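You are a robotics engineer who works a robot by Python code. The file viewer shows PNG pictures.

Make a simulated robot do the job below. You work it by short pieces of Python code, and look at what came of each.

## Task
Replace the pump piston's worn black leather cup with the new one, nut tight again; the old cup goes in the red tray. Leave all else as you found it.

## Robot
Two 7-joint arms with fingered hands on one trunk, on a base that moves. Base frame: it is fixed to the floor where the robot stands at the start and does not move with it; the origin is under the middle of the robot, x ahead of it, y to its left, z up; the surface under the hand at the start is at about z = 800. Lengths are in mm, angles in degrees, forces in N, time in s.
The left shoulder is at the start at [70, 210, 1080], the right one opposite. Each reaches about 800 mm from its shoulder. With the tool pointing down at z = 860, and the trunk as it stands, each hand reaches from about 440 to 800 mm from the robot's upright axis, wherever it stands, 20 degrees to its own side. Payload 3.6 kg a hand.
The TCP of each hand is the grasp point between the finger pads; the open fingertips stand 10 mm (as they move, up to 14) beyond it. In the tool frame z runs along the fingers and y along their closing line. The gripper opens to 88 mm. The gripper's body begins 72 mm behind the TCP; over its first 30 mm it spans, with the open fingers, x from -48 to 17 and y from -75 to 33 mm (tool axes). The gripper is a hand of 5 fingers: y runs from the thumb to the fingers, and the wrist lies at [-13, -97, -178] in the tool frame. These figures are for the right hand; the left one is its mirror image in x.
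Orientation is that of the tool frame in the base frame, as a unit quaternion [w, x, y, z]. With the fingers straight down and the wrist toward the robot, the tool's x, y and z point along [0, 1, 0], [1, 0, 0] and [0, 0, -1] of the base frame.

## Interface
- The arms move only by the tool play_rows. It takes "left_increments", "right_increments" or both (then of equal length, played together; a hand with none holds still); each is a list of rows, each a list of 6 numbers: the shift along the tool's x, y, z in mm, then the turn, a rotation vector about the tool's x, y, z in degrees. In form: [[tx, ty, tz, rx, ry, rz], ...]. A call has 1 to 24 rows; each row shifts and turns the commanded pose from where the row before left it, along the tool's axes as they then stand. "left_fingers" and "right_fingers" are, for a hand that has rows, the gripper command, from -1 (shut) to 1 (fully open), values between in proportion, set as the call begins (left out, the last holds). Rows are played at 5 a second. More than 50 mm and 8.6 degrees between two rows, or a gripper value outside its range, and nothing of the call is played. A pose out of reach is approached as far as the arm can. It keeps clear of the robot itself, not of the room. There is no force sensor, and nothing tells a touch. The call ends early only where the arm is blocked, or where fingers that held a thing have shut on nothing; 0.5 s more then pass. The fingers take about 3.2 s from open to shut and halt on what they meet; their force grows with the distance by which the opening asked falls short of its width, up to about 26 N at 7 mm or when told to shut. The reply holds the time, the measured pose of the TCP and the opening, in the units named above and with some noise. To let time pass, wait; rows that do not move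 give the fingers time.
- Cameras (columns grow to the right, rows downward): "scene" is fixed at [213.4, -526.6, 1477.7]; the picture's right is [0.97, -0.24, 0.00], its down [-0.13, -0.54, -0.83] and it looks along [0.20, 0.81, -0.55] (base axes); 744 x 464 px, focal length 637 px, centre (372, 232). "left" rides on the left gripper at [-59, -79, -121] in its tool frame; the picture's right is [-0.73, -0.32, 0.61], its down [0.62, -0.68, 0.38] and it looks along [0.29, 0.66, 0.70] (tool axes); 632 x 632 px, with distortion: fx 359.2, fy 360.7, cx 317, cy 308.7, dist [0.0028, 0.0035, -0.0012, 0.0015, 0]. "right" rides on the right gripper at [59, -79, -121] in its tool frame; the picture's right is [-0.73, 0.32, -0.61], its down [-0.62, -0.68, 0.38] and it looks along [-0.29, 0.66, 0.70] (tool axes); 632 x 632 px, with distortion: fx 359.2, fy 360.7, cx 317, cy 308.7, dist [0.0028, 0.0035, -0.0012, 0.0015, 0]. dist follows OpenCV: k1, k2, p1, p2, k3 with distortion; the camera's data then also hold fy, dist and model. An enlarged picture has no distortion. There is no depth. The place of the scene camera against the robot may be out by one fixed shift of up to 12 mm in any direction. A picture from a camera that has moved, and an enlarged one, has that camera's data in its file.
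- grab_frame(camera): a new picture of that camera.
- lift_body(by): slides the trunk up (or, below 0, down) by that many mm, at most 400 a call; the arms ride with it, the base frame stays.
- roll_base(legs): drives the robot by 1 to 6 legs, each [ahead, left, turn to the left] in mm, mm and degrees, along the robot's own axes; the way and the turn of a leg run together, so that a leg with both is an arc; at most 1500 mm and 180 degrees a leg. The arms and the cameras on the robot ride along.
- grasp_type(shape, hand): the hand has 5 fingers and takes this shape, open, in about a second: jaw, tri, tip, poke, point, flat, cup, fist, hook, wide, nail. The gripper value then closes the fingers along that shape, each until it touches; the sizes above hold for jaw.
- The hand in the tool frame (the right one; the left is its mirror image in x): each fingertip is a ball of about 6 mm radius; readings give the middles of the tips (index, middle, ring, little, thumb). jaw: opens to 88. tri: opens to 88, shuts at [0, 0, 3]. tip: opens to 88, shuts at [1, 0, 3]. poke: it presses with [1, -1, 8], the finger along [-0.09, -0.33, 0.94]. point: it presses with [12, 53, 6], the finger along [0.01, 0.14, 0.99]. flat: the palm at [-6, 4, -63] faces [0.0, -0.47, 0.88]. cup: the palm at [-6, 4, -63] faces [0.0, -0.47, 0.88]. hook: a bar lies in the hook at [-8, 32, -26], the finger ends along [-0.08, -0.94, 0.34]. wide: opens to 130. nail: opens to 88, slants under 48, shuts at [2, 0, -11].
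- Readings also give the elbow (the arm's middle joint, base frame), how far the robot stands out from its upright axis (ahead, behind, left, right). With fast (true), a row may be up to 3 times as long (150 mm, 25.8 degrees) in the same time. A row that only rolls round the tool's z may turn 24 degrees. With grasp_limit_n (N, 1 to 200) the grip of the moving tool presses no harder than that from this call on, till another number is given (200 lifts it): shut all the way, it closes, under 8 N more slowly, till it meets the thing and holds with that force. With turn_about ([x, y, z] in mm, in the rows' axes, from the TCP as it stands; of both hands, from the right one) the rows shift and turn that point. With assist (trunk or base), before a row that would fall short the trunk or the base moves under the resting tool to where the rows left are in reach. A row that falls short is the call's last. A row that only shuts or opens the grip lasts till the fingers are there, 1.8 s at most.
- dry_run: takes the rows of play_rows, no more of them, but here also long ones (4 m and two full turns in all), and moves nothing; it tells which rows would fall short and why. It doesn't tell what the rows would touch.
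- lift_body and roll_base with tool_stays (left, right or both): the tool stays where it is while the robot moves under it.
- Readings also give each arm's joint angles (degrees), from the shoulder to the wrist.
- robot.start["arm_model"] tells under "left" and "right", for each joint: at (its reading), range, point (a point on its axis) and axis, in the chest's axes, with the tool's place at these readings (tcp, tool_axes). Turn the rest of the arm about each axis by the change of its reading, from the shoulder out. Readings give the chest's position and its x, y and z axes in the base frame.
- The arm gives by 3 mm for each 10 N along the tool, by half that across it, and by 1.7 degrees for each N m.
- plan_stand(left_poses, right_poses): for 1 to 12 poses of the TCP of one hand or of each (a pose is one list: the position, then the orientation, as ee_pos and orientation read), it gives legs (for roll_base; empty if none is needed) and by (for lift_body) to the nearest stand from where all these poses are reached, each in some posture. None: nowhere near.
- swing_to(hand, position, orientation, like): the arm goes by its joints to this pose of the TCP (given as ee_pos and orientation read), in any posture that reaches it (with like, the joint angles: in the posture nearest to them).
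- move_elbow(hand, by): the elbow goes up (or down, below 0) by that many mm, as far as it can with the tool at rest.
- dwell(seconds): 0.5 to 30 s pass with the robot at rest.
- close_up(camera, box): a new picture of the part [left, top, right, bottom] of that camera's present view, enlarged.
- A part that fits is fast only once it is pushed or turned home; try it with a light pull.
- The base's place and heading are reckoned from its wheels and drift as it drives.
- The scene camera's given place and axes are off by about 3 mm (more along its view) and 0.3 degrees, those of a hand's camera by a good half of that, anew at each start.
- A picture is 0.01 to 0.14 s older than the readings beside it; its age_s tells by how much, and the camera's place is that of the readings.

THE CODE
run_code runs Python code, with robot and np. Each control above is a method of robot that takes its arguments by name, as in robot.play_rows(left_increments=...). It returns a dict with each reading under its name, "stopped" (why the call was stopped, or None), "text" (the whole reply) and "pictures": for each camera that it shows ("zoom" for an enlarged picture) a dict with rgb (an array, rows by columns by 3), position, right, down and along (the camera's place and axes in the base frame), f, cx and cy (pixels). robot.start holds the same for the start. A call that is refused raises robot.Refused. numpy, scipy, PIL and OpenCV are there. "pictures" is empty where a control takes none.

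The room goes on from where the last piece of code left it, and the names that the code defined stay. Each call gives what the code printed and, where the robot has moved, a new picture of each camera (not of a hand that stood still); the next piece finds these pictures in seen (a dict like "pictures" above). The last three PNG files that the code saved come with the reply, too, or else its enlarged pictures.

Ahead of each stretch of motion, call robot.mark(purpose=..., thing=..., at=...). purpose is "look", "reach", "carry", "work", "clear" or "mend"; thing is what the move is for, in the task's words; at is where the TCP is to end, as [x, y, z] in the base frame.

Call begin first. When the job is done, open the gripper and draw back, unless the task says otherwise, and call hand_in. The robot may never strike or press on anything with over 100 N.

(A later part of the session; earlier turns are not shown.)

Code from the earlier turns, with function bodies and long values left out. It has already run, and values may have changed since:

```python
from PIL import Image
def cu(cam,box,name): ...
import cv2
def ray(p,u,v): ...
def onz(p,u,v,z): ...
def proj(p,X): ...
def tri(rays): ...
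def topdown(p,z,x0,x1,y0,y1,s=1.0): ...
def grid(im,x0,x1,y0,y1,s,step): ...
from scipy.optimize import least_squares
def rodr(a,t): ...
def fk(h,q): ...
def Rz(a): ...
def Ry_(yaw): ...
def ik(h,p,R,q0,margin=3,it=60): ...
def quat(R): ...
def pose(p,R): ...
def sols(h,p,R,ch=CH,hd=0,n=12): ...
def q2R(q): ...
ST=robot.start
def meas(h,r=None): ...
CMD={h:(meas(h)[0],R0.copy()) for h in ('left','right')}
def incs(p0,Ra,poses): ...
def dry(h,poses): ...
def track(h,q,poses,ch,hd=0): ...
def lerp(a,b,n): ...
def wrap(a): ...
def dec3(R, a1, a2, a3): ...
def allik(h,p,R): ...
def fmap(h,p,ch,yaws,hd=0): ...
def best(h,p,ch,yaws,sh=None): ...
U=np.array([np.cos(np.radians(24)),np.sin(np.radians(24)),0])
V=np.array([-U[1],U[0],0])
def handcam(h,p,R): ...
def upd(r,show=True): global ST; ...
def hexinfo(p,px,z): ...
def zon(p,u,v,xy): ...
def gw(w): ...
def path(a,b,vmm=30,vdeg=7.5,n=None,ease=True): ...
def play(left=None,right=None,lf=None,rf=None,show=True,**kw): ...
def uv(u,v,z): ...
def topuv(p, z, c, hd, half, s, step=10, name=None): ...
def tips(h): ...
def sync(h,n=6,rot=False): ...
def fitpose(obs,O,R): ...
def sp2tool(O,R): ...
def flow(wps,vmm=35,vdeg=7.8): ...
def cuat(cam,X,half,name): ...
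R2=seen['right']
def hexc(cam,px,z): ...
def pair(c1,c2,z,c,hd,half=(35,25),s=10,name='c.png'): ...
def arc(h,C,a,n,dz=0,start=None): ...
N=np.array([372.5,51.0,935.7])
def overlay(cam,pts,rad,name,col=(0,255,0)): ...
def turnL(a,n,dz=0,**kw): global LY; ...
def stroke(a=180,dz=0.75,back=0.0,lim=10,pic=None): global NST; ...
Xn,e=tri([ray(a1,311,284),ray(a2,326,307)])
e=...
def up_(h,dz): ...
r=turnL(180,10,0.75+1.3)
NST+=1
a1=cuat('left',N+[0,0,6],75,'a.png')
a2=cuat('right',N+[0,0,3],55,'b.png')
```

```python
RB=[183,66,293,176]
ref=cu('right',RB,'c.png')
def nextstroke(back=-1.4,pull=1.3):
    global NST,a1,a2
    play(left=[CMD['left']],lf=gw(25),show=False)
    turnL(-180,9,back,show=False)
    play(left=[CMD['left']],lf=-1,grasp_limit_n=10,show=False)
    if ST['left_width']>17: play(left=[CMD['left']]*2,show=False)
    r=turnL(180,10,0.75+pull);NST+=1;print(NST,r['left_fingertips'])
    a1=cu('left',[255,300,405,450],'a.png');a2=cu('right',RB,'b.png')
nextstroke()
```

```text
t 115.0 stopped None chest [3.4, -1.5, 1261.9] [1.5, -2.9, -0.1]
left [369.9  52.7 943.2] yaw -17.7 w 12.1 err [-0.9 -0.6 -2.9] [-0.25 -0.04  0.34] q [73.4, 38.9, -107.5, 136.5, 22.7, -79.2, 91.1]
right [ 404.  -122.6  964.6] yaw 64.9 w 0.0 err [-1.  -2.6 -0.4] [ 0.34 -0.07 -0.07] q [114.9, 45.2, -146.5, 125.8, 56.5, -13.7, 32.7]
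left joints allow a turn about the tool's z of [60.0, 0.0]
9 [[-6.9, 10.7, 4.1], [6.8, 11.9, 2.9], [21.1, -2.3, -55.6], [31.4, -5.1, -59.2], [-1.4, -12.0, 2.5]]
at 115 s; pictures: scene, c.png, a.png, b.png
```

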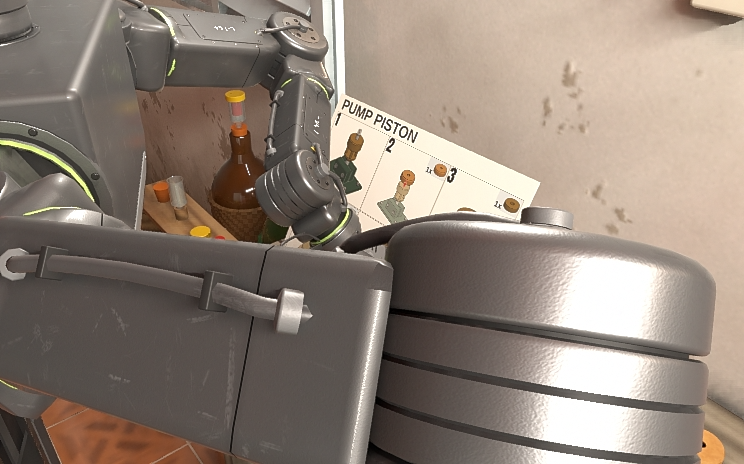

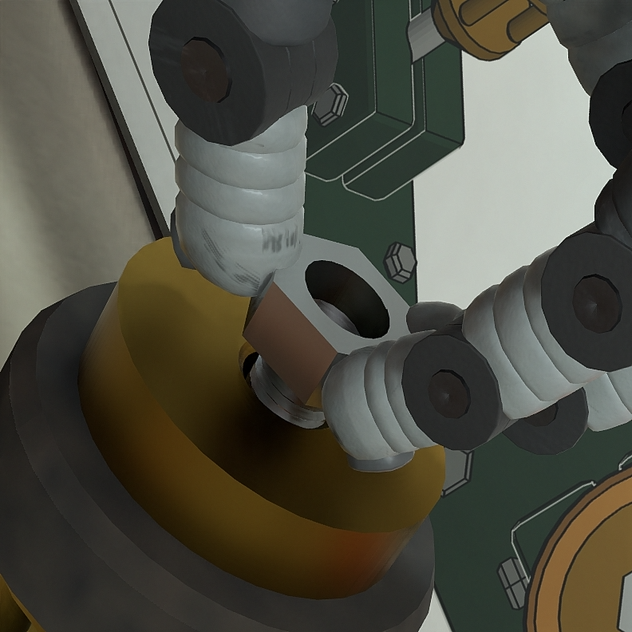

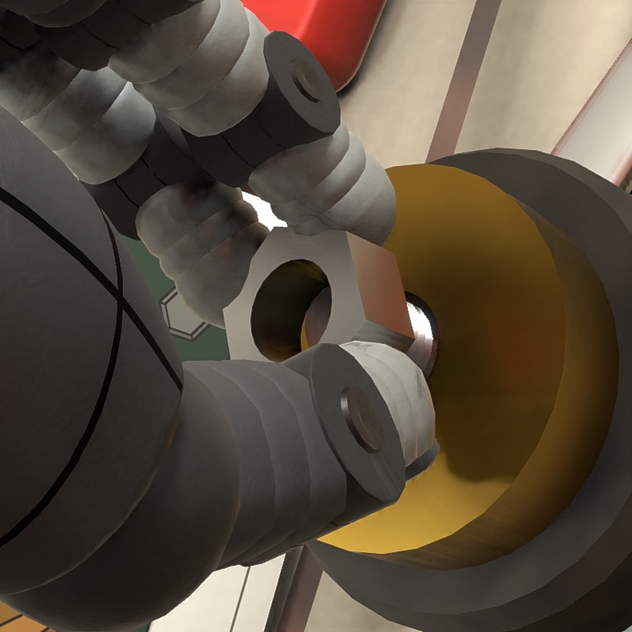

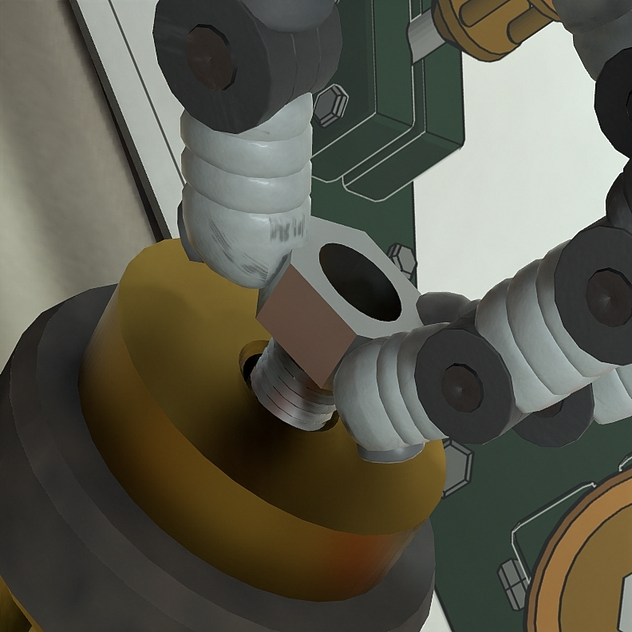

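```python
NUT_OFF=(CMD['left'],meas('left'),a1,a2,ref)
for P_,y in (([430,200,990],-45),([430,200,990],-60),([420,190,975],-50),([445,185,985],-45)):
    print(P_,y,np.array(P_)@U,proj(handcam('left',np.array(P_,float),Ry_(y)),[N,N+[0,0,40]]).ravel())
    for cz in (1262,1135): best('left',P_,np.array([3,0,cz]),[y])
for cz in (1135,):
    c=np.array([3,0,cz]);best('right',[729,-130,815],c,[-15,0,15,25]);best('right',N+[0,0,30],c,[20,40,60,80]);best('right',[520,-110,810],c,[20,40,60]);best('right',[585,0,820],c,[20,40,60])
L4=robot.grab_frame(camera='left')['pictures']['left'];R4=robot.grab_frame(camera='right')['pictures']['right']
Image.fromarray(np.hstack([grid(topdown(c,802,250,800,-320,200,1.1),250,800,-320,200,1.1,100) for c in (L4,R4)])).save('a.png')
```

```text
[430, 200, 990] -45 474.1718754014784 [550.61 148.9  536.86  87.48]
  -45 | b0 sw72 (48..116) m17 [ 26  64 -35 127  64 -62   4] | b2 sw132 (112..152) m17 [-49 129  17 127  46 -13  55]
  -45 | b0 sw80 (64..108) m15 [ 69  73 -60 129  85 -65  11] | b2 sw100 (96..144) m15 [-51 109  53 129  93 -47  11]
[430, 200, 990] -60 474.1718754014784 [474.25 153.25 451.59 102.04]
  -60 | b0 sw80 (52..116) m23 [ 41  68 -52 121  81 -55 -16] | b2 sw132 (116..152) m16 [-50 129  19 121 119 -10 -30]
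  -60 | b0 sw88 (-144..108) m20 [ 94  74 -88 124 101 -58 -11] | b2 sw108 (96..136) m20 [-40 114  38 124 115 -41 -19]
[420, 190, 975] -50 460.9690543942944 [495.69 150.2  472.97  90.17]
  -50 | b0 sw72 (48..116) m18 [ 24  63 -37 126  65 -60  -1] | b2 sw136 (116..152) m14 [-51 133  16 126  28  -9  70]
  -50 | b0 sw80 (64..108) m14 [ 65  72 -59 130  85 -64   7] | b2 sw104 (96..144) m14 [-47 111  45 130  94 -42   7]
[445, 185, 985] -45 481.7740076199804 [582.18 158.89 572.84  92.  ]
  -45 | b0 sw76 (48..120) m20 [ 38  63 -50 124  64 -58   8] | b2 sw132 (116..148) m12 [-54 132  22 124  45 -13  58]
  -45 | b0 sw84 (64..112) m17 [ 82  70 -75 127  84 -61  13] | b2 sw108 (100..144) m17 [-46 116  44 127  94 -40  14]
  -15 | b0 sw100 (-144..144) m31 [  80    8 -102   36   62  -50   59]
    0 | b0 sw92 (-144..144) m35 [ 77  12 -94  39  64 -45  39]
   15 | b0 sw68 (-144..144) m34 [ 70  12 -69  36  60 -47   9]
   25 | b0 sw28 (-144..144) m26 [ 64   4 -29  28  39 -54 -19]
   20 | b0 sw124 (-180..176) m14 [ 121   12 -113  130   65  -65  108]
   40 | b0 sw104 (-176..176) m13 [ 104   23 -101  131   60  -66   78]
   60 | b0 sw88 (68..172) m16 [ 89  28 -87 128  66 -65  45]
   80 | b0 sw88 (60..160) m22 [ 89  30 -87 122  82 -57  15]
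   20 | b0 sw104 (36..136) m33 [  86   42 -113  109   40  -48   71]
   40 | b0 sw96 (28..136) m39 [  77   46 -101  105   56  -40   33]
   60 | b0 sw96 (36..136) m45 [ 77  46 -99  98  84 -36  -9]
   20 | b0 sw104 (-16..144) m33 [  86   19 -110   85   51  -48   68]
   40 | b0 sw100 (4..144) m41 [  83   22 -106   82   65  -38   34]
   60 | b0 sw96 (16..140) m43 [  80   22 -100   75   91  -38   -9]
at 115 s; pictures: a.png
```

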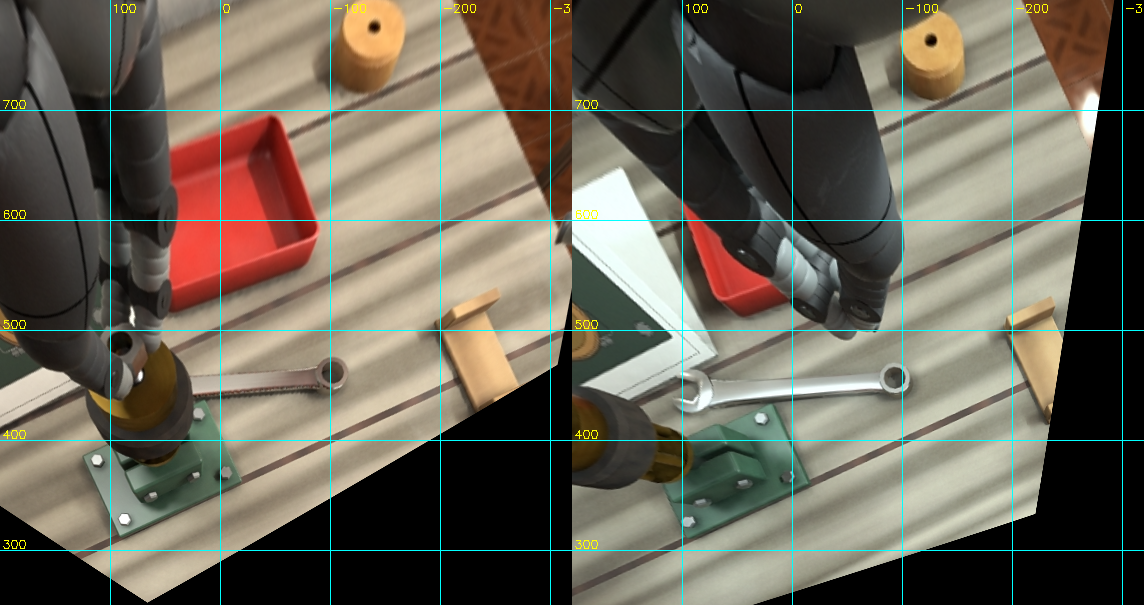

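```python
LW=(np.array([420,195,988.]),Ry_(-55))
robot.mark(purpose='carry',thing='nut',at=LW[0].tolist())
play(left=flow([CMD['left'],up_('left',20),LW],vmm=22),show=False);LY=-55.
robot.mark(purpose='reach',thing='brass plate',at=[372.5,51,926])
upd(robot.lift_body(by=-128,tool_stays='both'),False)
upd(robot.grasp_type(shape='tri',hand='right'))
CMD['right']=(meas('right')[0],CMD['right'][1])
r=play(right=path(CMD['right'],(np.array([372.5,51,956]),Ry_(60)),vmm=30),rf=gw(56));print(r['right_fingertips'])
a1=cuat('left',N+[0,0,-5],75,'a.png');a2=cuat('right',N+[0,0,-5],110,'b.png')
```

```text
t 121.7 stopped None chest [3.3, -0.0, 1136.6] [1.5, -2.9, -0.1]
left [417.7 196.5 985.2] yaw -54.8 w 9.1 err [-2.3  1.5 -2.8] [0.18 0.18 0.17] q [116.6, 74.0, -113.8, 129.1, 97.7, -50.2, -1.8]
right [ 403.6 -120.1  965.3] yaw 65.0 w 82.1 err [-1.4 -0.1  0.3] [ 0.22 -0.05  0.04] q [135.1, 51.4, -141.4, 130.8, 104.2, -26.4, -2.0]
t 124.7 stopped None chest [3.1, 2.0, 1134.8] [1.5, -2.9, -0.1]
left [419.2 195.5 983.8] yaw -54.8 w 9.6 err [-0.8  0.5 -4.2] [0.18 0.18 0.17] q [116.9, 74.0, -113.6, 129.1, 98.1, -50.5, -1.8]
right [371.9  52.  956. ] yaw 60.3 w 55.6 err [-0.6  1.   0. ] [-0.   -0.    0.34] q [116.3, 23.4, -115.2, 128.5, 66.4, -39.0, 59.4]
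right joints allow a turn about the tool's z of [120.0, -10.0]
[[6.9, 34.6, 3.1], [-7.6, 33.6, 2.8], [-20.7, -5.9, -46.5], [-30.5, -6.7, -50.7], [-0.4, -34.5, 2.3]]
at 125 s; pictures: scene, right, left, a.png, b.png
```

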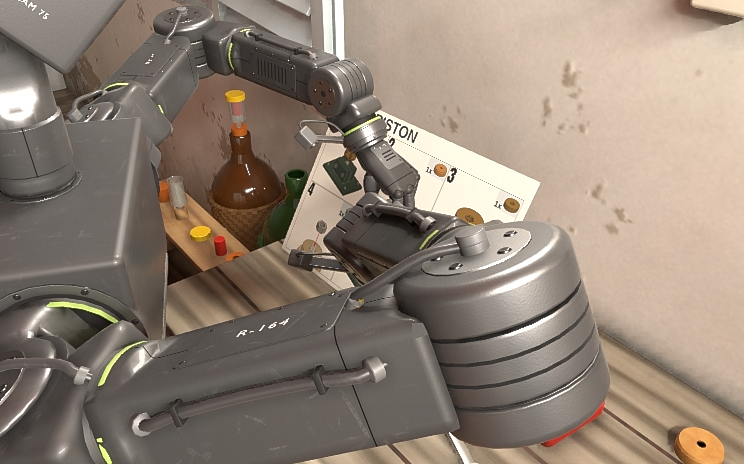

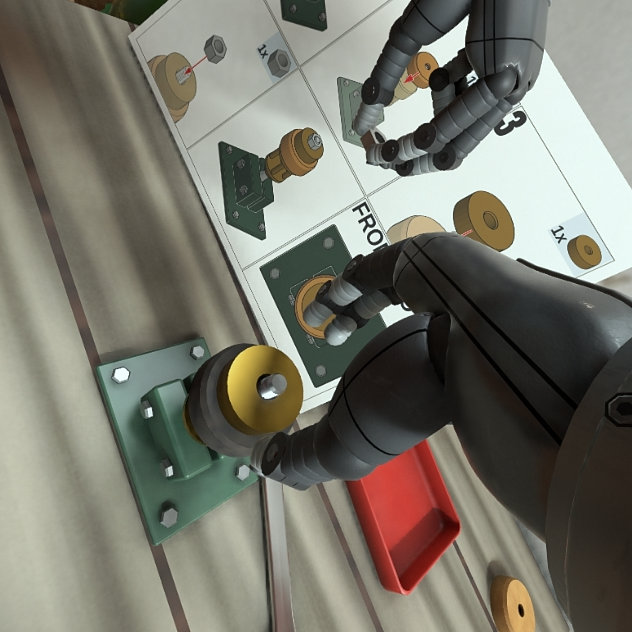

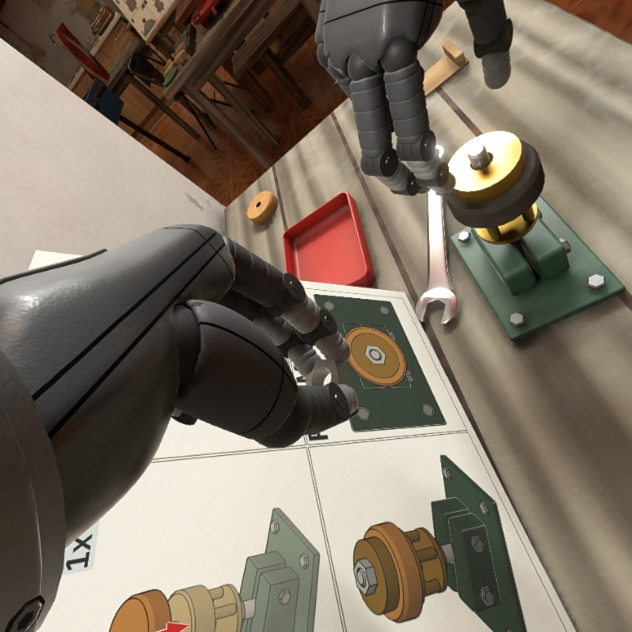

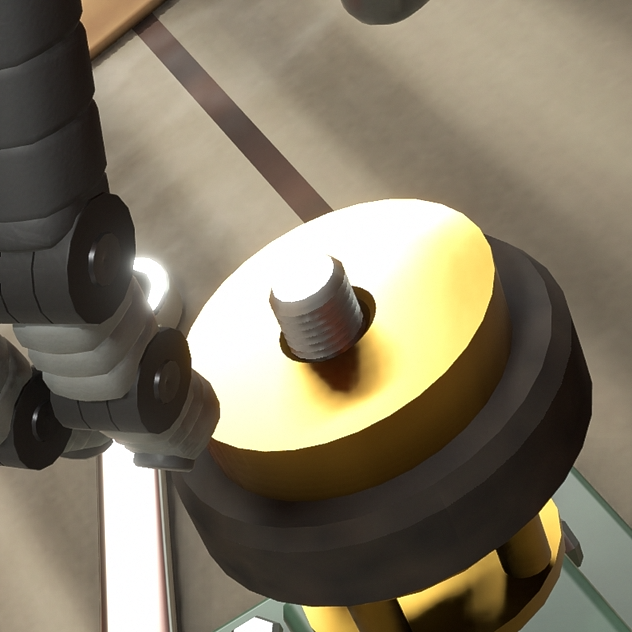

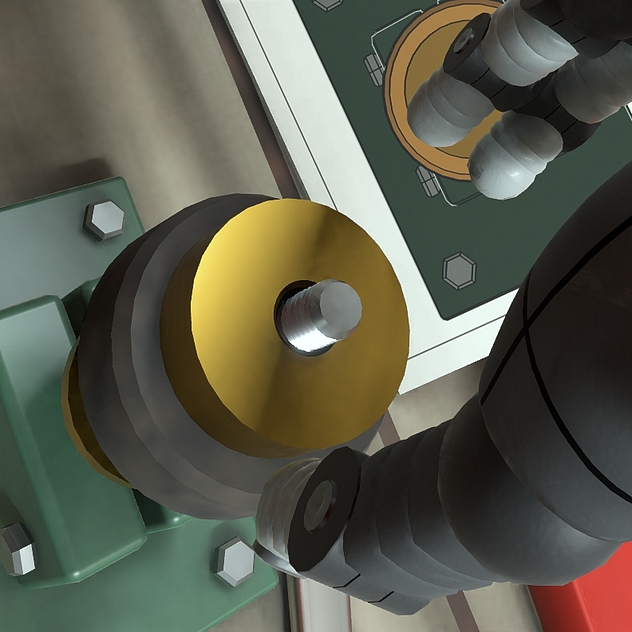

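```python
def circ(c,r,z,n=60): 
    t=np.linspace(0,2*np.pi,n);return np.c_[c[0]+r*np.cos(t),c[1]+r*np.sin(t),np.full(n,z)]
def drawc(cam,cs,name):
    im=cam['rgb'].copy()
    for c in cs:
        for u,v in proj(cam,c): cv2.circle(im,(int(round(u)),int(round(v))),1,(0,255,0),-1)
    Image.fromarray(im).save(name)
S,e=tri([ray(a1,302,275),ray(a2,341,304)]);print('stud top',S,e)
def fitc(cam,px,z):
    Pn=np.array([onz(cam,*q,z) for q in px])[:,:2]
    s=least_squares(lambda x:np.linalg.norm(Pn-x[:2],axis=1)-x[2],np.r_[Pn.mean(0),20]);return s.x
pc=fitc(a2,[(286,198),(191,315),(410,335),(317,449),(221,228),(367,234),(222,405)],928.1);print(pc)
def fitz(cam,px,c,r):
    s=least_squares(lambda z:[np.linalg.norm(onz(cam,*q,z[0])[:2]-c[:2])-r for q in px],[c[2] if len(c)>3 else 915.]);return s.x,s.fun
print('plate bottom',fitz(a2,[(161,330),(185,405),(170,280)],pc,pc[2]))
drawc(a2,[circ(pc,pc[2],928.1),circ(pc,pc[2],918),circ(pc,24.5,918),circ(pc,27.3,914.5),circ(pc,27.3,899)],'b.png')
pl_=fitc(a1,[(410,198),(495,270),(260,451),(185,370),(400,405),(470,340),(300,228)],928.1);print(pl_)
print('plate bottom',fitz(a1,[(300,499),(400,470),(480,400)],pl_,pl_[2]))
drawc(a1,[circ(pl_,pl_[2],928.1),circ(pl_,pl_[2],918),circ(pl_,24.5,918),circ(pl_,27.3,914.5),circ(pl_,27.3,899)],'a.png')
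```

```text
stud top [372.04  50.9  938.79] [0.31038744401094664, 0.31038744401094864]
[371.86  51.16  20.74]
plate bottom (array([917.42]), array([ 0.06, -0.14,  0.14]))
[371.66  50.31  20.75]
plate bottom (array([916.81]), array([ 0.58, -0.01, -0.62]))
at 125 s; pictures: b.png, a.png
```

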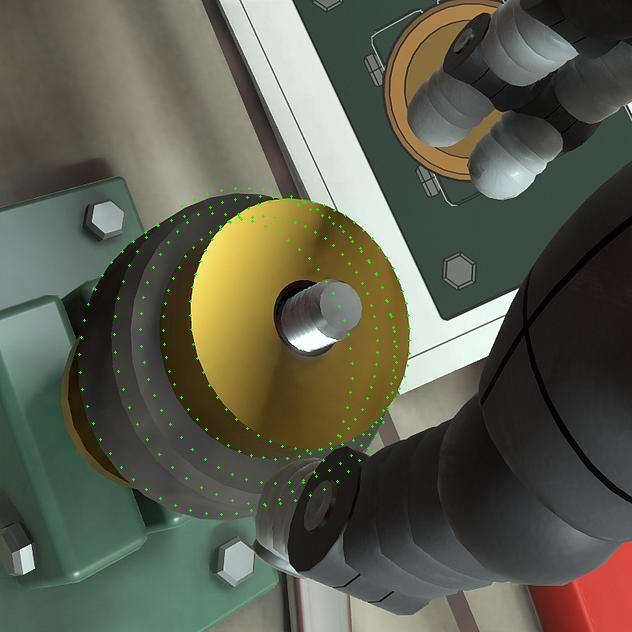

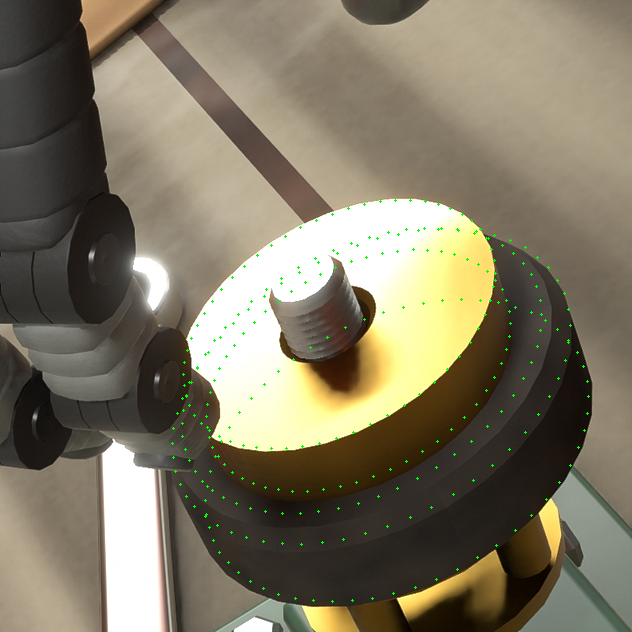

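```python
PG=np.array([372.0,51.0,927.2])
r=play(right=path(CMD['right'],(PG,Ry_(60)),vmm=10),rf=gw(51),show=False)
r=play(right=[CMD['right']],rf=-1,grasp_limit_n=12);print(r['right_fingertips'])
PB=[200,270,400,470]
PL_ON=(CMD['right'],meas('right'),cu('right',PB,'b.png'));a1=cuat('left',N+[0,0,-5],75,'a.png')
```

```text
t 127.7 stopped None chest [3.4, 2.1, 1134.8] [1.5, -2.9, -0.1]
left [419.3 195.5 983.7] yaw -54.8 w 11.1 err [-0.7  0.5 -4.3] [0.18 0.18 0.17] q [116.9, 74.1, -113.6, 129.1, 98.1, -50.5, -1.8]
right [372.1  51.3 924.6] yaw 60.3 w 35.1 err [ 0.1  0.3 -2.6] [-0.   -0.    0.34] q [111.1, 23.1, -116.5, 128.4, 58.6, -40.1, 62.6]
right joints allow a turn about the tool's z of [120.0, -20.0]
[[7.7, 25.1, 3.0], [-7.0, 23.6, 2.7], [-21.2, -5.3, -51.0], [-30.4, -7.0, -56.3], [-0.8, -22.8, 2.5]]
at 128 s; pictures: scene, right, b.png, a.png
```

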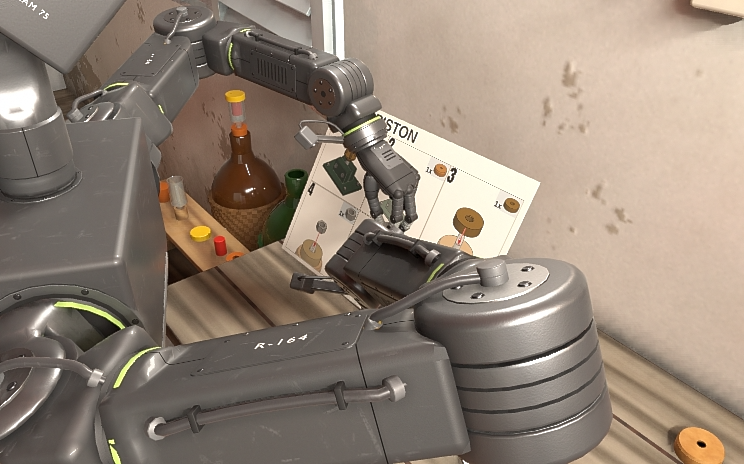

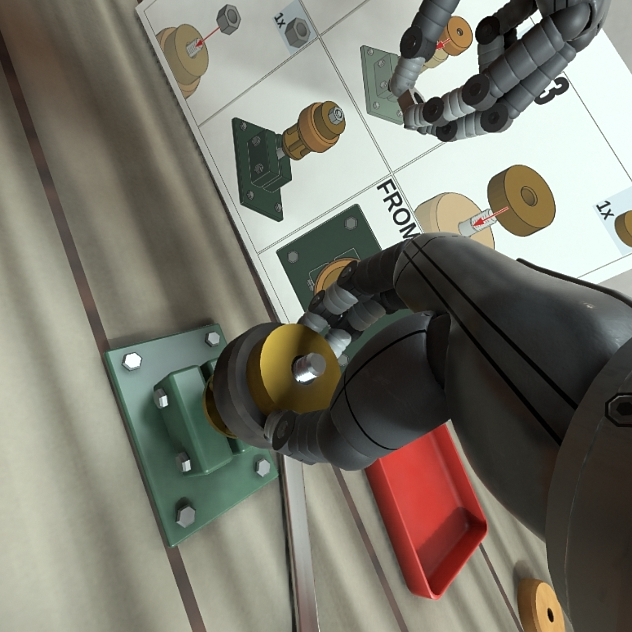

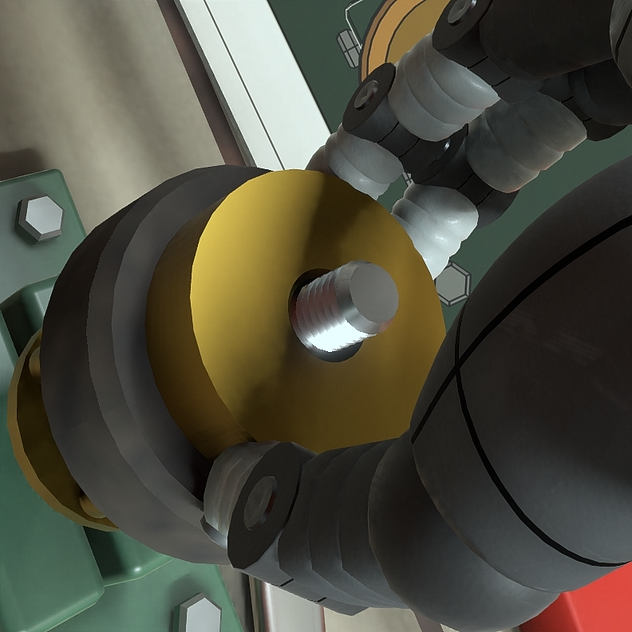

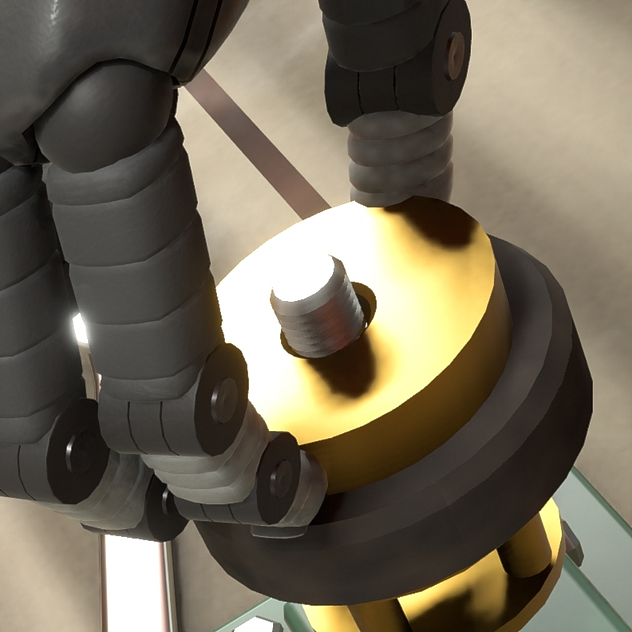

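```python
L5=robot.grab_frame(camera='left')['pictures']['left'];R5=robot.grab_frame(camera='right')['pictures']['right']
c1=cuat('left',[425,30,806],45,'a.png');c2=cuat('right',[425,30,806],45,'b.png')
print(proj(L5,[[385,-125,805],[360,-125,805]]))
Image.fromarray(np.hstack([topuv(c,800,uv(340,-200,0),24,(130,170),2,50) for c in (L5,R4)])).save('c.png')
```

```text
[[500.41 114.65]
 [528.15 103.19]]
at 128 s; pictures: a.png, b.png, c.png
```

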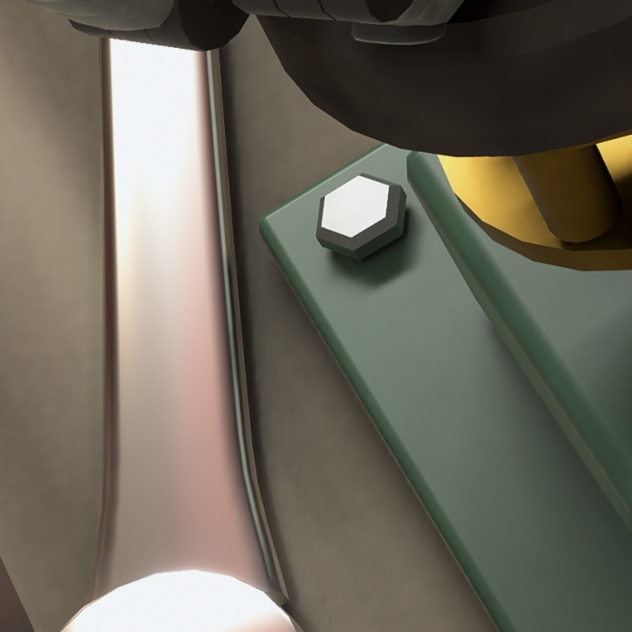

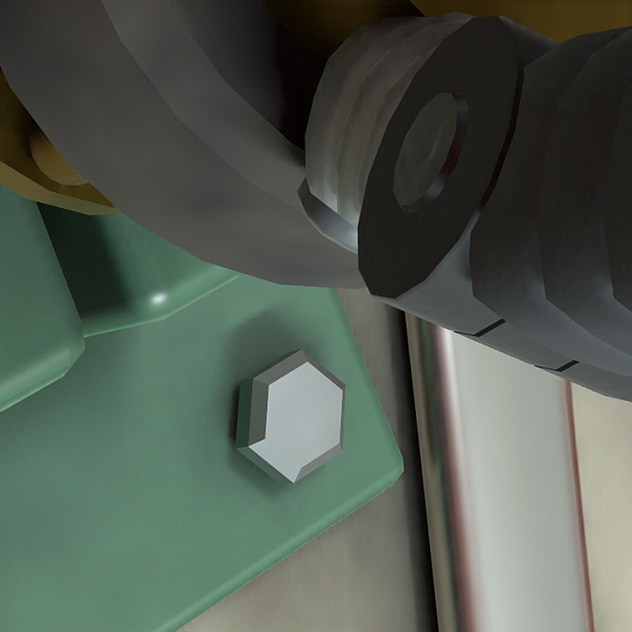

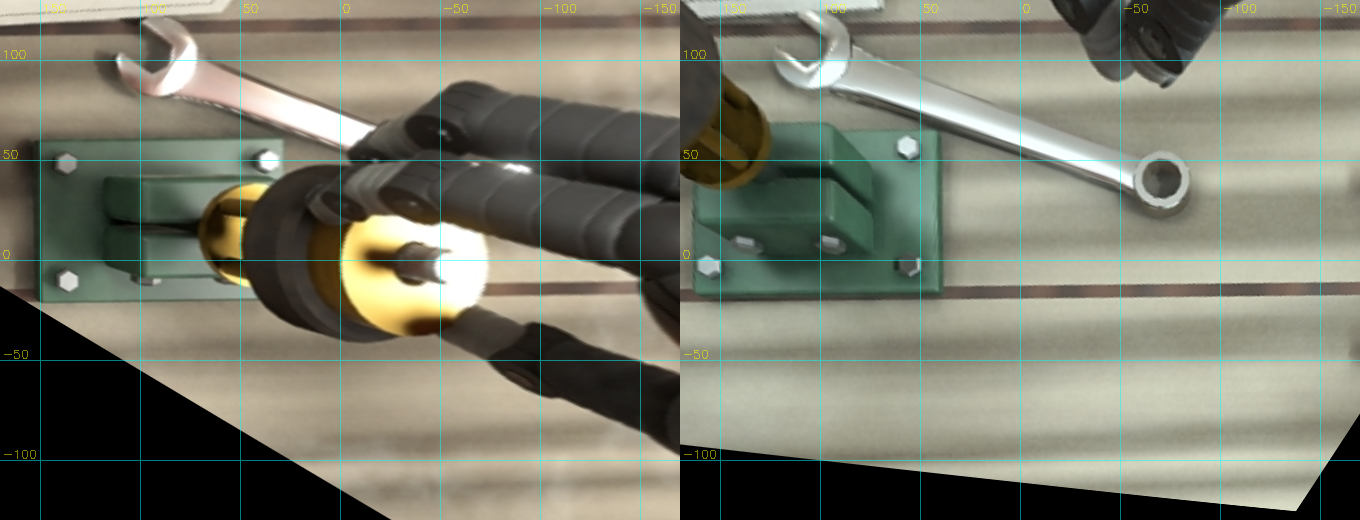

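```python
print('bolt',tri([ray(c1,355,206),ray(c2,303,417)]))
# jaw tip of spanner, from the two top views
A=uv(340+(260-57)/2,-200+(340-120)/2,800);Bq=uv(340+(260-50)/2,-200+(1020-778)/2,800)
print('jaw tip',tri([(L5['position'],(A-L5['position'])/np.linalg.norm(A-L5['position'])),(R4['position'],(Bq-R4['position'])/np.linalg.norm(Bq-R4['position']))]))
PS=np.array([360,-120,811.])
robot.mark(purpose='carry',thing='brass plate',at=PS.tolist())
p0,Rc=CMD['right']
pp=[(p0+[0,0,d],Rc) for d in (2,6,12,20)]
pp+=flow([pp[-1],(p0+[0,-15,28],Rc),(p0+[-6,-90,22],Rc),(PS+[0,0,45],Rc),(PS+[0,0,8],Rc)],vmm=28)
r=play(right=pp);print(r['right_fingertips'])
a2=cu('right',PB,'b.png');a1=cuat('left',PS,35,'a.png')
```

```text
bolt (array([417.14,  20.62, 816.44]), [0.16770678780205536, 0.1677067878020679])
jaw tip (array([436.  , 101.01, 808.32]), [0.7953170112870325, 0.795317011286833])
t 132.0 stopped None chest [2.3, -0.2, 1135.3] [1.5, -2.9, -0.1]
left [418.7 195.5 985.6] yaw -54.8 w 11.5 err [-1.3  0.5 -2.4] [0.18 0.18 0.17] q [116.8, 74.0, -113.7, 129.0, 98.0, -50.4, -1.8]
right [ 361.1 -120.4  816.4] yaw 60.3 w 34.0 err [ 1.1 -0.4 -2.6] [0.03 0.11 0.34] q [90.8, 60.1, -123.4, 133.9, 45.7, -32.9, 32.3]
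right joints allow a turn about the tool's z of [50.0, -10.0]
[[7.6, 25.4, 3.6], [-7.0, 23.6, 2.7], [-21.0, -5.5, -54.3], [-31.0, -4.5, -59.2], [-0.8, -22.8, 2.5]]
at 132 s; pictures: scene, right, b.png, a.png
```

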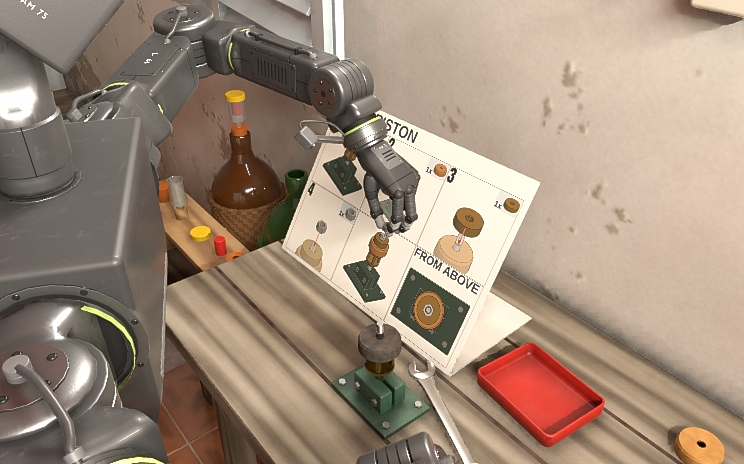

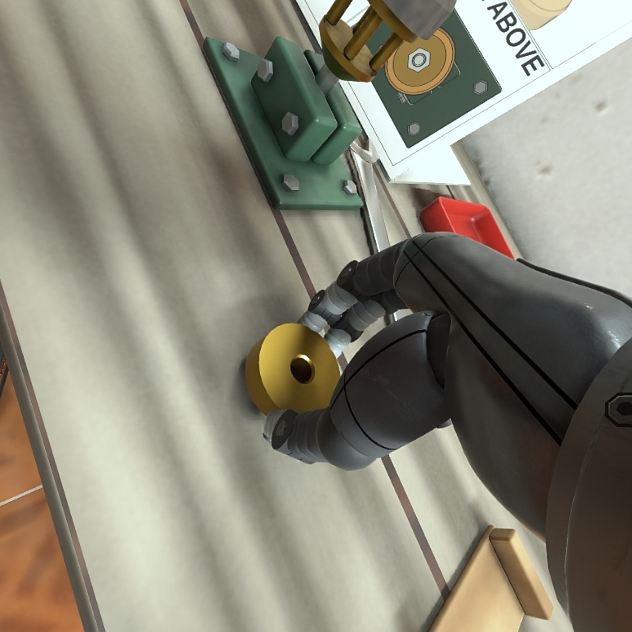

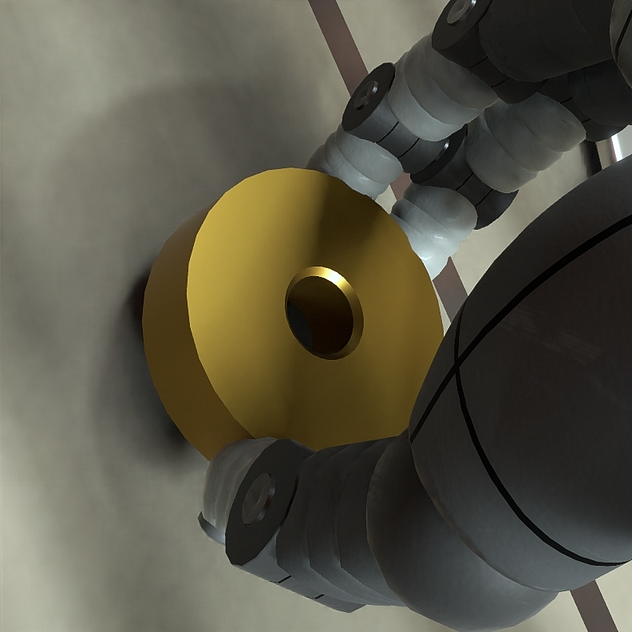

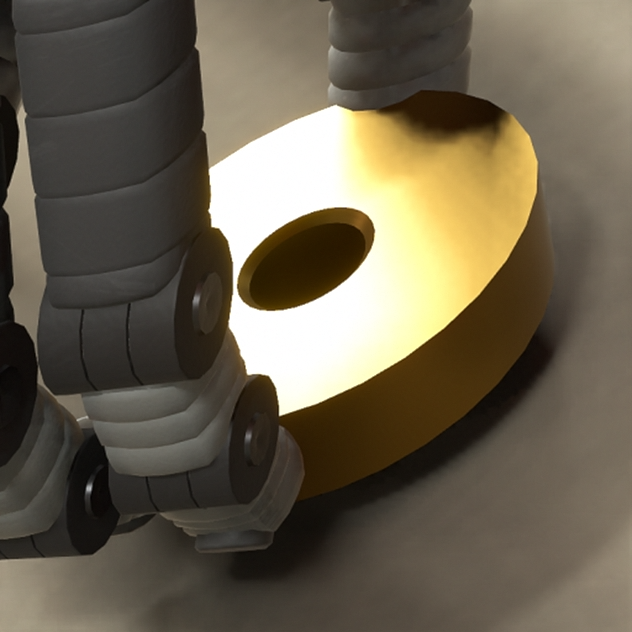

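```python
r=play(right=[up_('right',-3.5),up_('right',-6.3)])
PS=CMD['right']
robot.mark(purpose='clear',thing='brass plate',at=(PS[0]+[0,0,30]).tolist())
play(right=[CMD['right']],rf=gw(54),show=False)
plate_down=cu('right',PB,'c.png')
CG=np.array([372.2,51.0,914.5])
robot.mark(purpose='reach',thing='old cup',at=CG.tolist())
Rc=Ry_(60)
r=play(right=flow([PS,(PS[0]+[0,0,40],Rc),(CG+[-6,-95,35],Rc),(CG+[0,-12,45],Rc),(CG+[0,0,25],Rc),(CG+[0,0,10],Rc)],vmm=28)+[(CG+[0,0,4],Rc),(CG,Rc)],rf=gw(70));print(r['right_fingertips'])
a1=cuat('left',N+[0,0,-15],80,'a.png');a2=cu('right',[180,250,420,490],'b.png')
```

```text
t 132.8 stopped None chest [2.3, -0.3, 1135.3] [1.5, -2.9, -0.1]
left [418.7 195.5 985.6] yaw -54.8 w 11.5 err [-1.3  0.5 -2.4] [0.18 0.18 0.17] q [116.8, 74.0, -113.7, 129.0, 98.0, -50.4, -1.8]
right [ 361.6 -120.9  811.7] yaw 60.3 w 34.0 err [ 1.6 -0.9 -1. ] [0.03 0.11 0.34] q [89.5, 59.8, -123.2, 133.2, 44.4, -32.5, 32.8]
right joints allow a turn about the tool's z of [50.0, -10.0]
t 138.5 stopped None chest [3.1, 1.3, 1133.7] [1.5, -2.9, -0.1]
left [418.3 196.2 983.3] yaw -54.8 w 11.5 err [-1.7  1.2 -4.7] [0.18 0.18 0.17] q [116.9, 74.1, -113.6, 129.1, 98.2, -50.6, -1.8]
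right [372.7  49.9 913.9] yaw 60.3 w 71.1 err [ 0.5 -1.1 -0.6] [0.   0.   0.34] q [101.3, 25.9, -109.4, 128.0, 57.3, -47.2, 57.1]
right joints allow a turn about the tool's z of [120.0, -20.0]
[[7.6, 41.0, 4.1], [-7.7, 40.9, 3.2], [-20.8, -6.0, -46.2], [-30.4, -6.2, -52.5], [-0.1, -41.7, 3.5]]
at 138 s; pictures: scene, right, c.png, a.png, b.png
```

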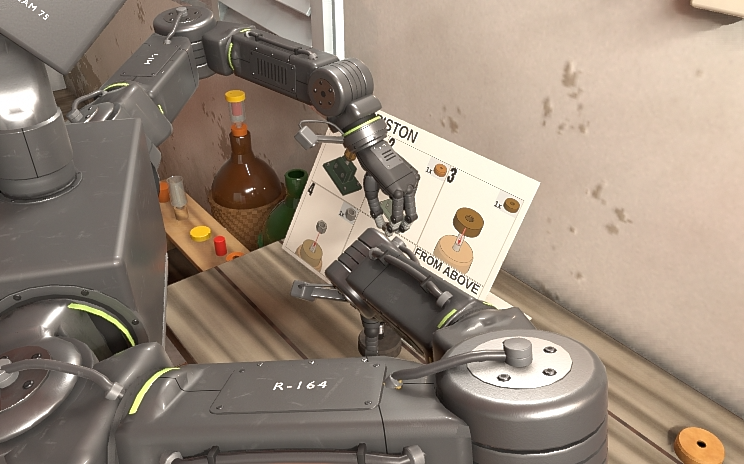

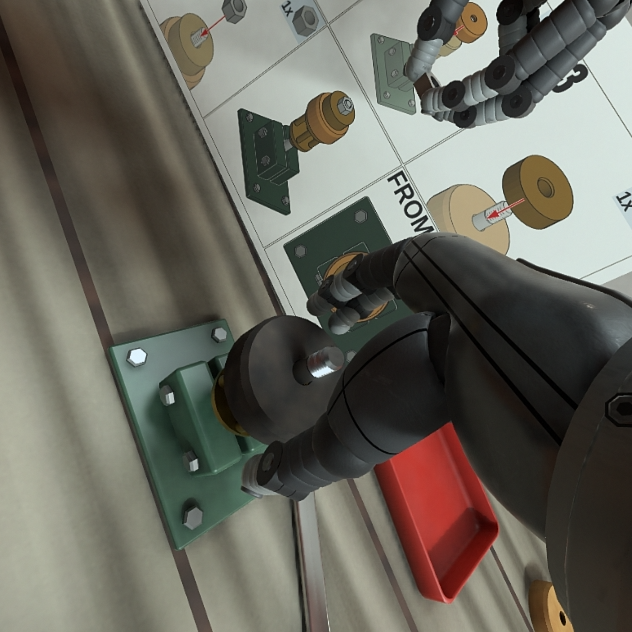

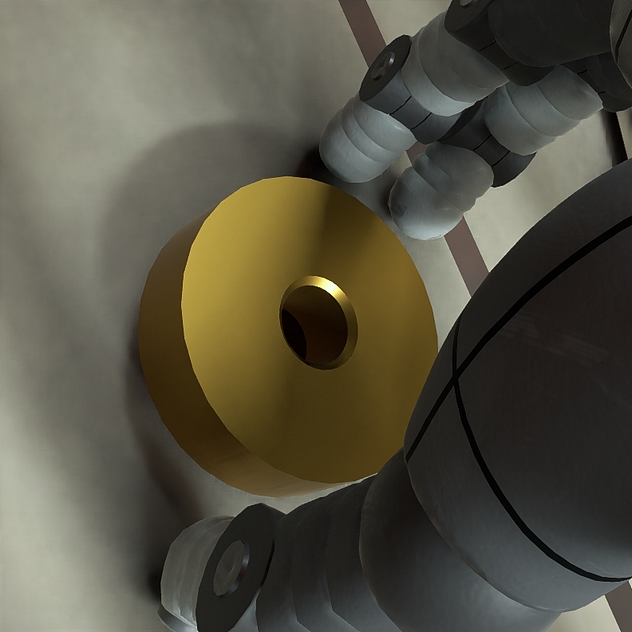

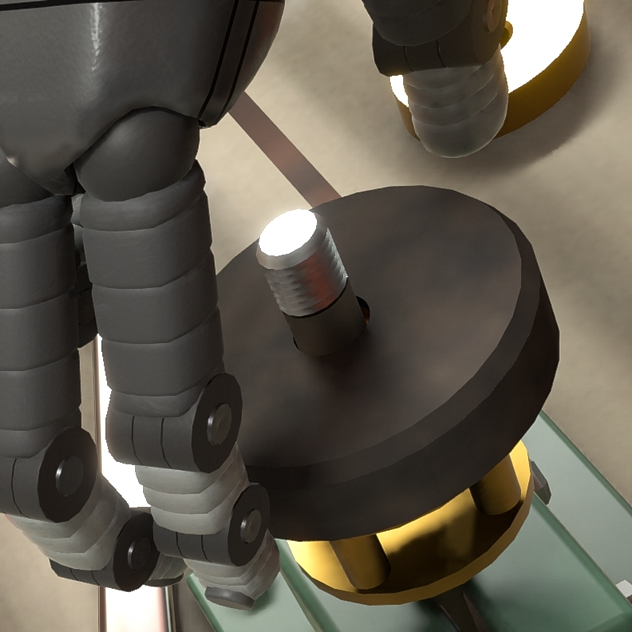

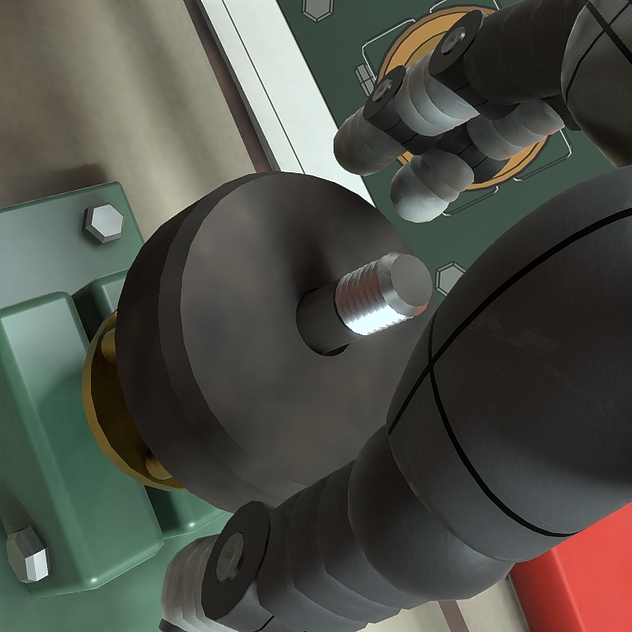

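```python
r=play(right=[CMD['right']],rf=-1,grasp_limit_n=16);print(r['right_fingertips'])
CB=[180,250,420,490]
CUP_ON=(CMD['right'],meas('right'),cu('right',CB,'c.png'))
p0,Rc=CMD['right']
robot.mark(purpose='work',thing='old cup',at=(p0+[0,0,52]).tolist())
r=play(right=[(p0+[0,0,d],Rc) for d in (2,5,9,14,20,28,38,47,52)]);print(r['right_fingertips'])
a1=cuat('left',N+[0,0,0],100,'a.png');a2=cu('right',CB,'b.png')
```

```text
t 140.4 stopped None chest [3.2, 1.4, 1133.7] [1.5, -2.9, -0.1]
left [418.3 196.2 983.3] yaw -54.8 w 10.8 err [-1.7  1.2 -4.7] [0.18 0.18 0.17] q [116.9, 74.1, -113.6, 129.1, 98.2, -50.6, -1.8]
right [372.5  49.9 913.4] yaw 60.3 w 46.2 err [ 0.3 -1.1 -1.1] [0.   0.   0.34] q [101.3, 25.8, -109.4, 128.0, 57.1, -47.3, 57.1]
right joints allow a turn about the tool's z of [120.0, -20.0]
[[8.0, 31.1, 2.8], [-6.1, 31.1, 3.0], [-20.9, -5.2, -50.8], [-29.6, -5.7, -55.6], [-0.3, -29.9, 3.2]]
t 142.7 stopped None chest [3.0, 1.3, 1133.7] [1.5, -2.9, -0.1]
left [418.3 196.1 983.3] yaw -54.8 w 10.8 err [-1.7  1.1 -4.7] [0.18 0.18 0.17] q [116.9, 74.0, -113.6, 129.0, 98.2, -50.6, -1.8]
right [370.8  50.3 966.2] yaw 60.2 w 46.2 err [-1.4 -0.7 -0.3] [0.  0.  0.2] q [107.7, 27.1, -104.8, 128.4, 68.9, -48.5, 52.5]
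right joints allow a turn about the tool's z of [120.0, -120.0]
[[8.0, 31.1, 2.8], [-6.4, 30.1, 3.2], [-21.0, -4.1, -55.3], [-30.5, -5.2, -59.3], [1.1, -30.0, 3.2]]
at 143 s; pictures: scene, right, c.png, a.png, b.png
```

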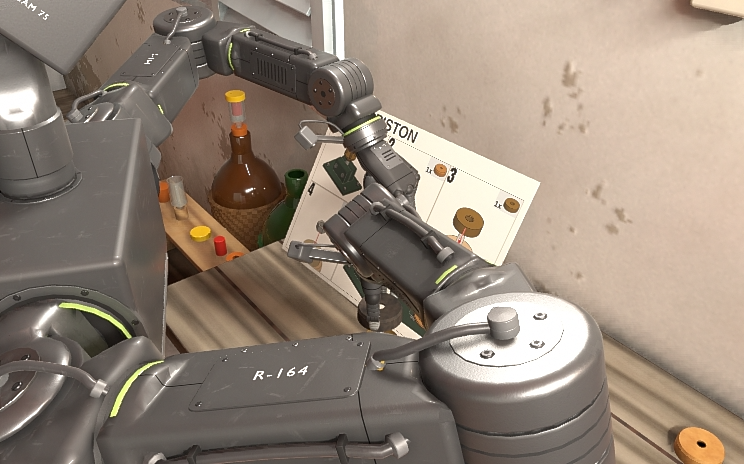

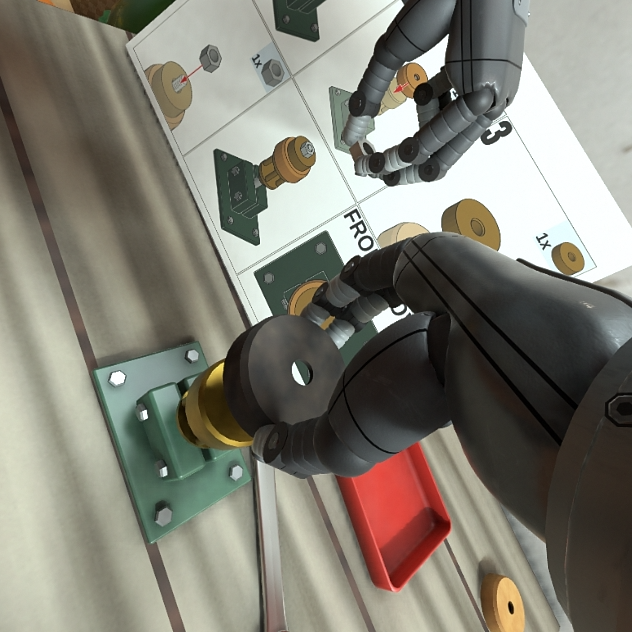

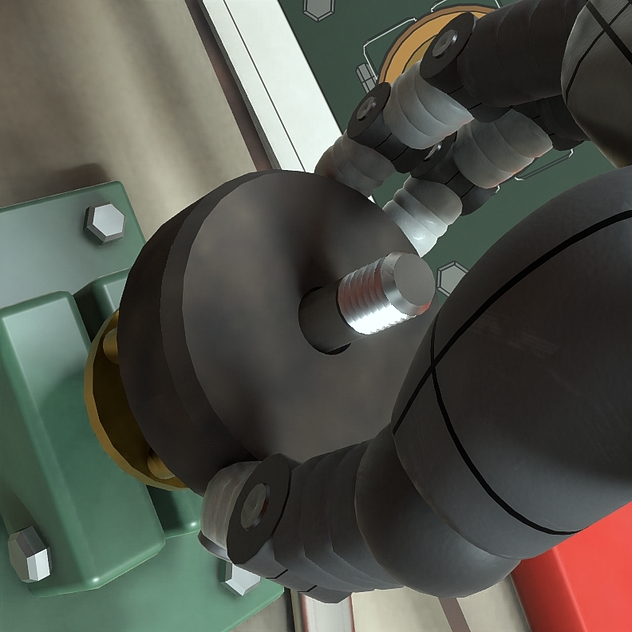

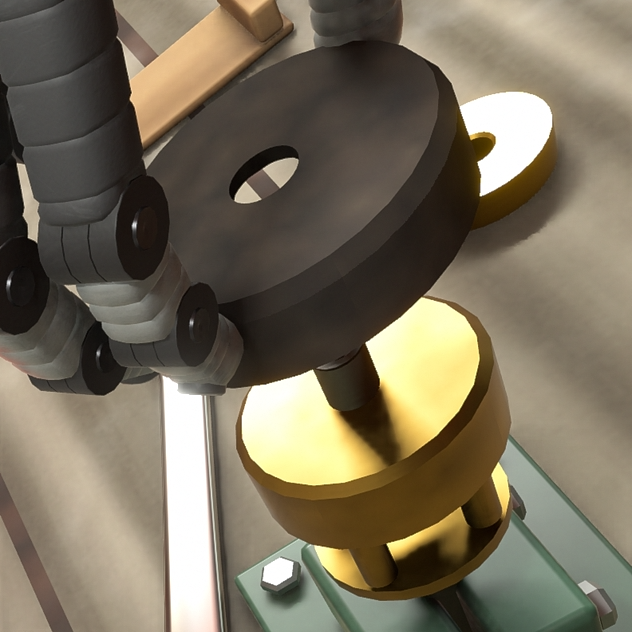

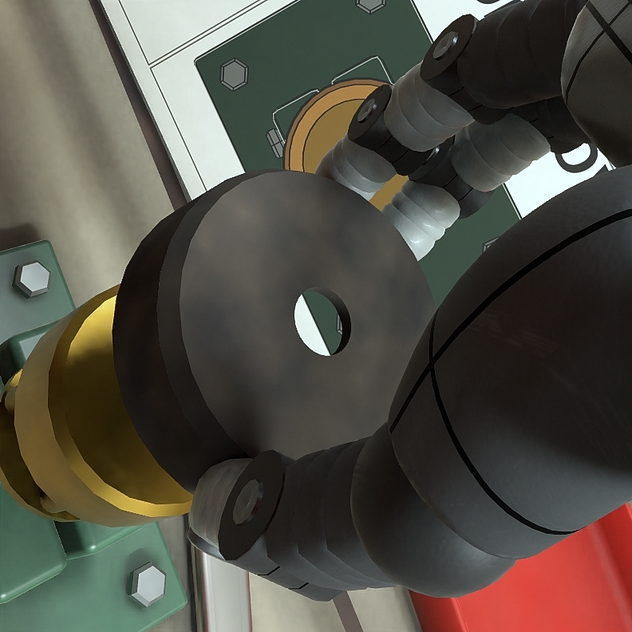

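```python
R6=seen['right']
TC=np.array([onz(R2,*q,822) for q in ((142,77),(272,142),(279,218),(128,163))]);print(TC,TC@U,TC@V)
TR=TC.mean(0);TR[2]=821;print(TR,TR@U,TR@V)
print(np.array([onz(seen['scene'],*q,822) for q in ((531,343),(606,402),(550,440),(477,370))]).mean(0))
TR=TR-8*V
pp=flow([CMD['right'],(uv(430,-200,945),Ry_(68)),(TR+[0,0,60],Ry_(80)),(TR+[0,0,5],Ry_(80))],vmm=28)
print(dry('right',pp)['text'])
assert np.linalg.norm(TR[:2]-[581,0])<15
robot.mark(purpose='carry',thing='old cup',at=TR.tolist())
r=play(right=pp)
a1=cuat('left',TR,60,'a.png');a2=cuat('scene',TR,70,'b.png')
```

```text
[[611.3   80.97 822.  ]
 [664.89 -48.23 822.  ]
 [560.96 -83.1  822.  ]
 [509.79  48.83 822.  ]] [591.39 587.79 478.67 485.58] [-174.67 -314.5  -304.08 -162.74]
[586.74  -0.38 821.  ] 535.8550246316349 -238.99764021939555
[580.05   6.41 822.  ]
every row is in reach
right fingertips at the last pose, as now bent (base frame): [[588.0, 24.0, 823.0], [602.0, 20.0, 823.0], [610.0, -16.0, 881.0], [620.0, -18.0, 885.0], [584.0, -37.0, 823.0]]
t 145.9 stopped None chest [3.8, 1.5, 1139.0] [1.5, -2.9, -0.1]
left [418.3 196.1 983.3] yaw -54.8 w 11.1 err [-1.7  1.1 -4.7] [0.18 0.18 0.17] q [116.5, 74.2, -113.9, 129.3, 97.5, -50.1, -1.7]
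right [589.1  -8.2 824. ] yaw 80.0 w 46.2 err [-0.89 -0.51 -2.  ] [-0.14 -0.33  0.02] q [78.7, 19.6, -96.5, 63.4, 112.2, -47.7, -48.6]
right joints allow a turn about the tool's z of [20.0, -30.0]
at 146 s; pictures: scene, right, a.png, b.png
```

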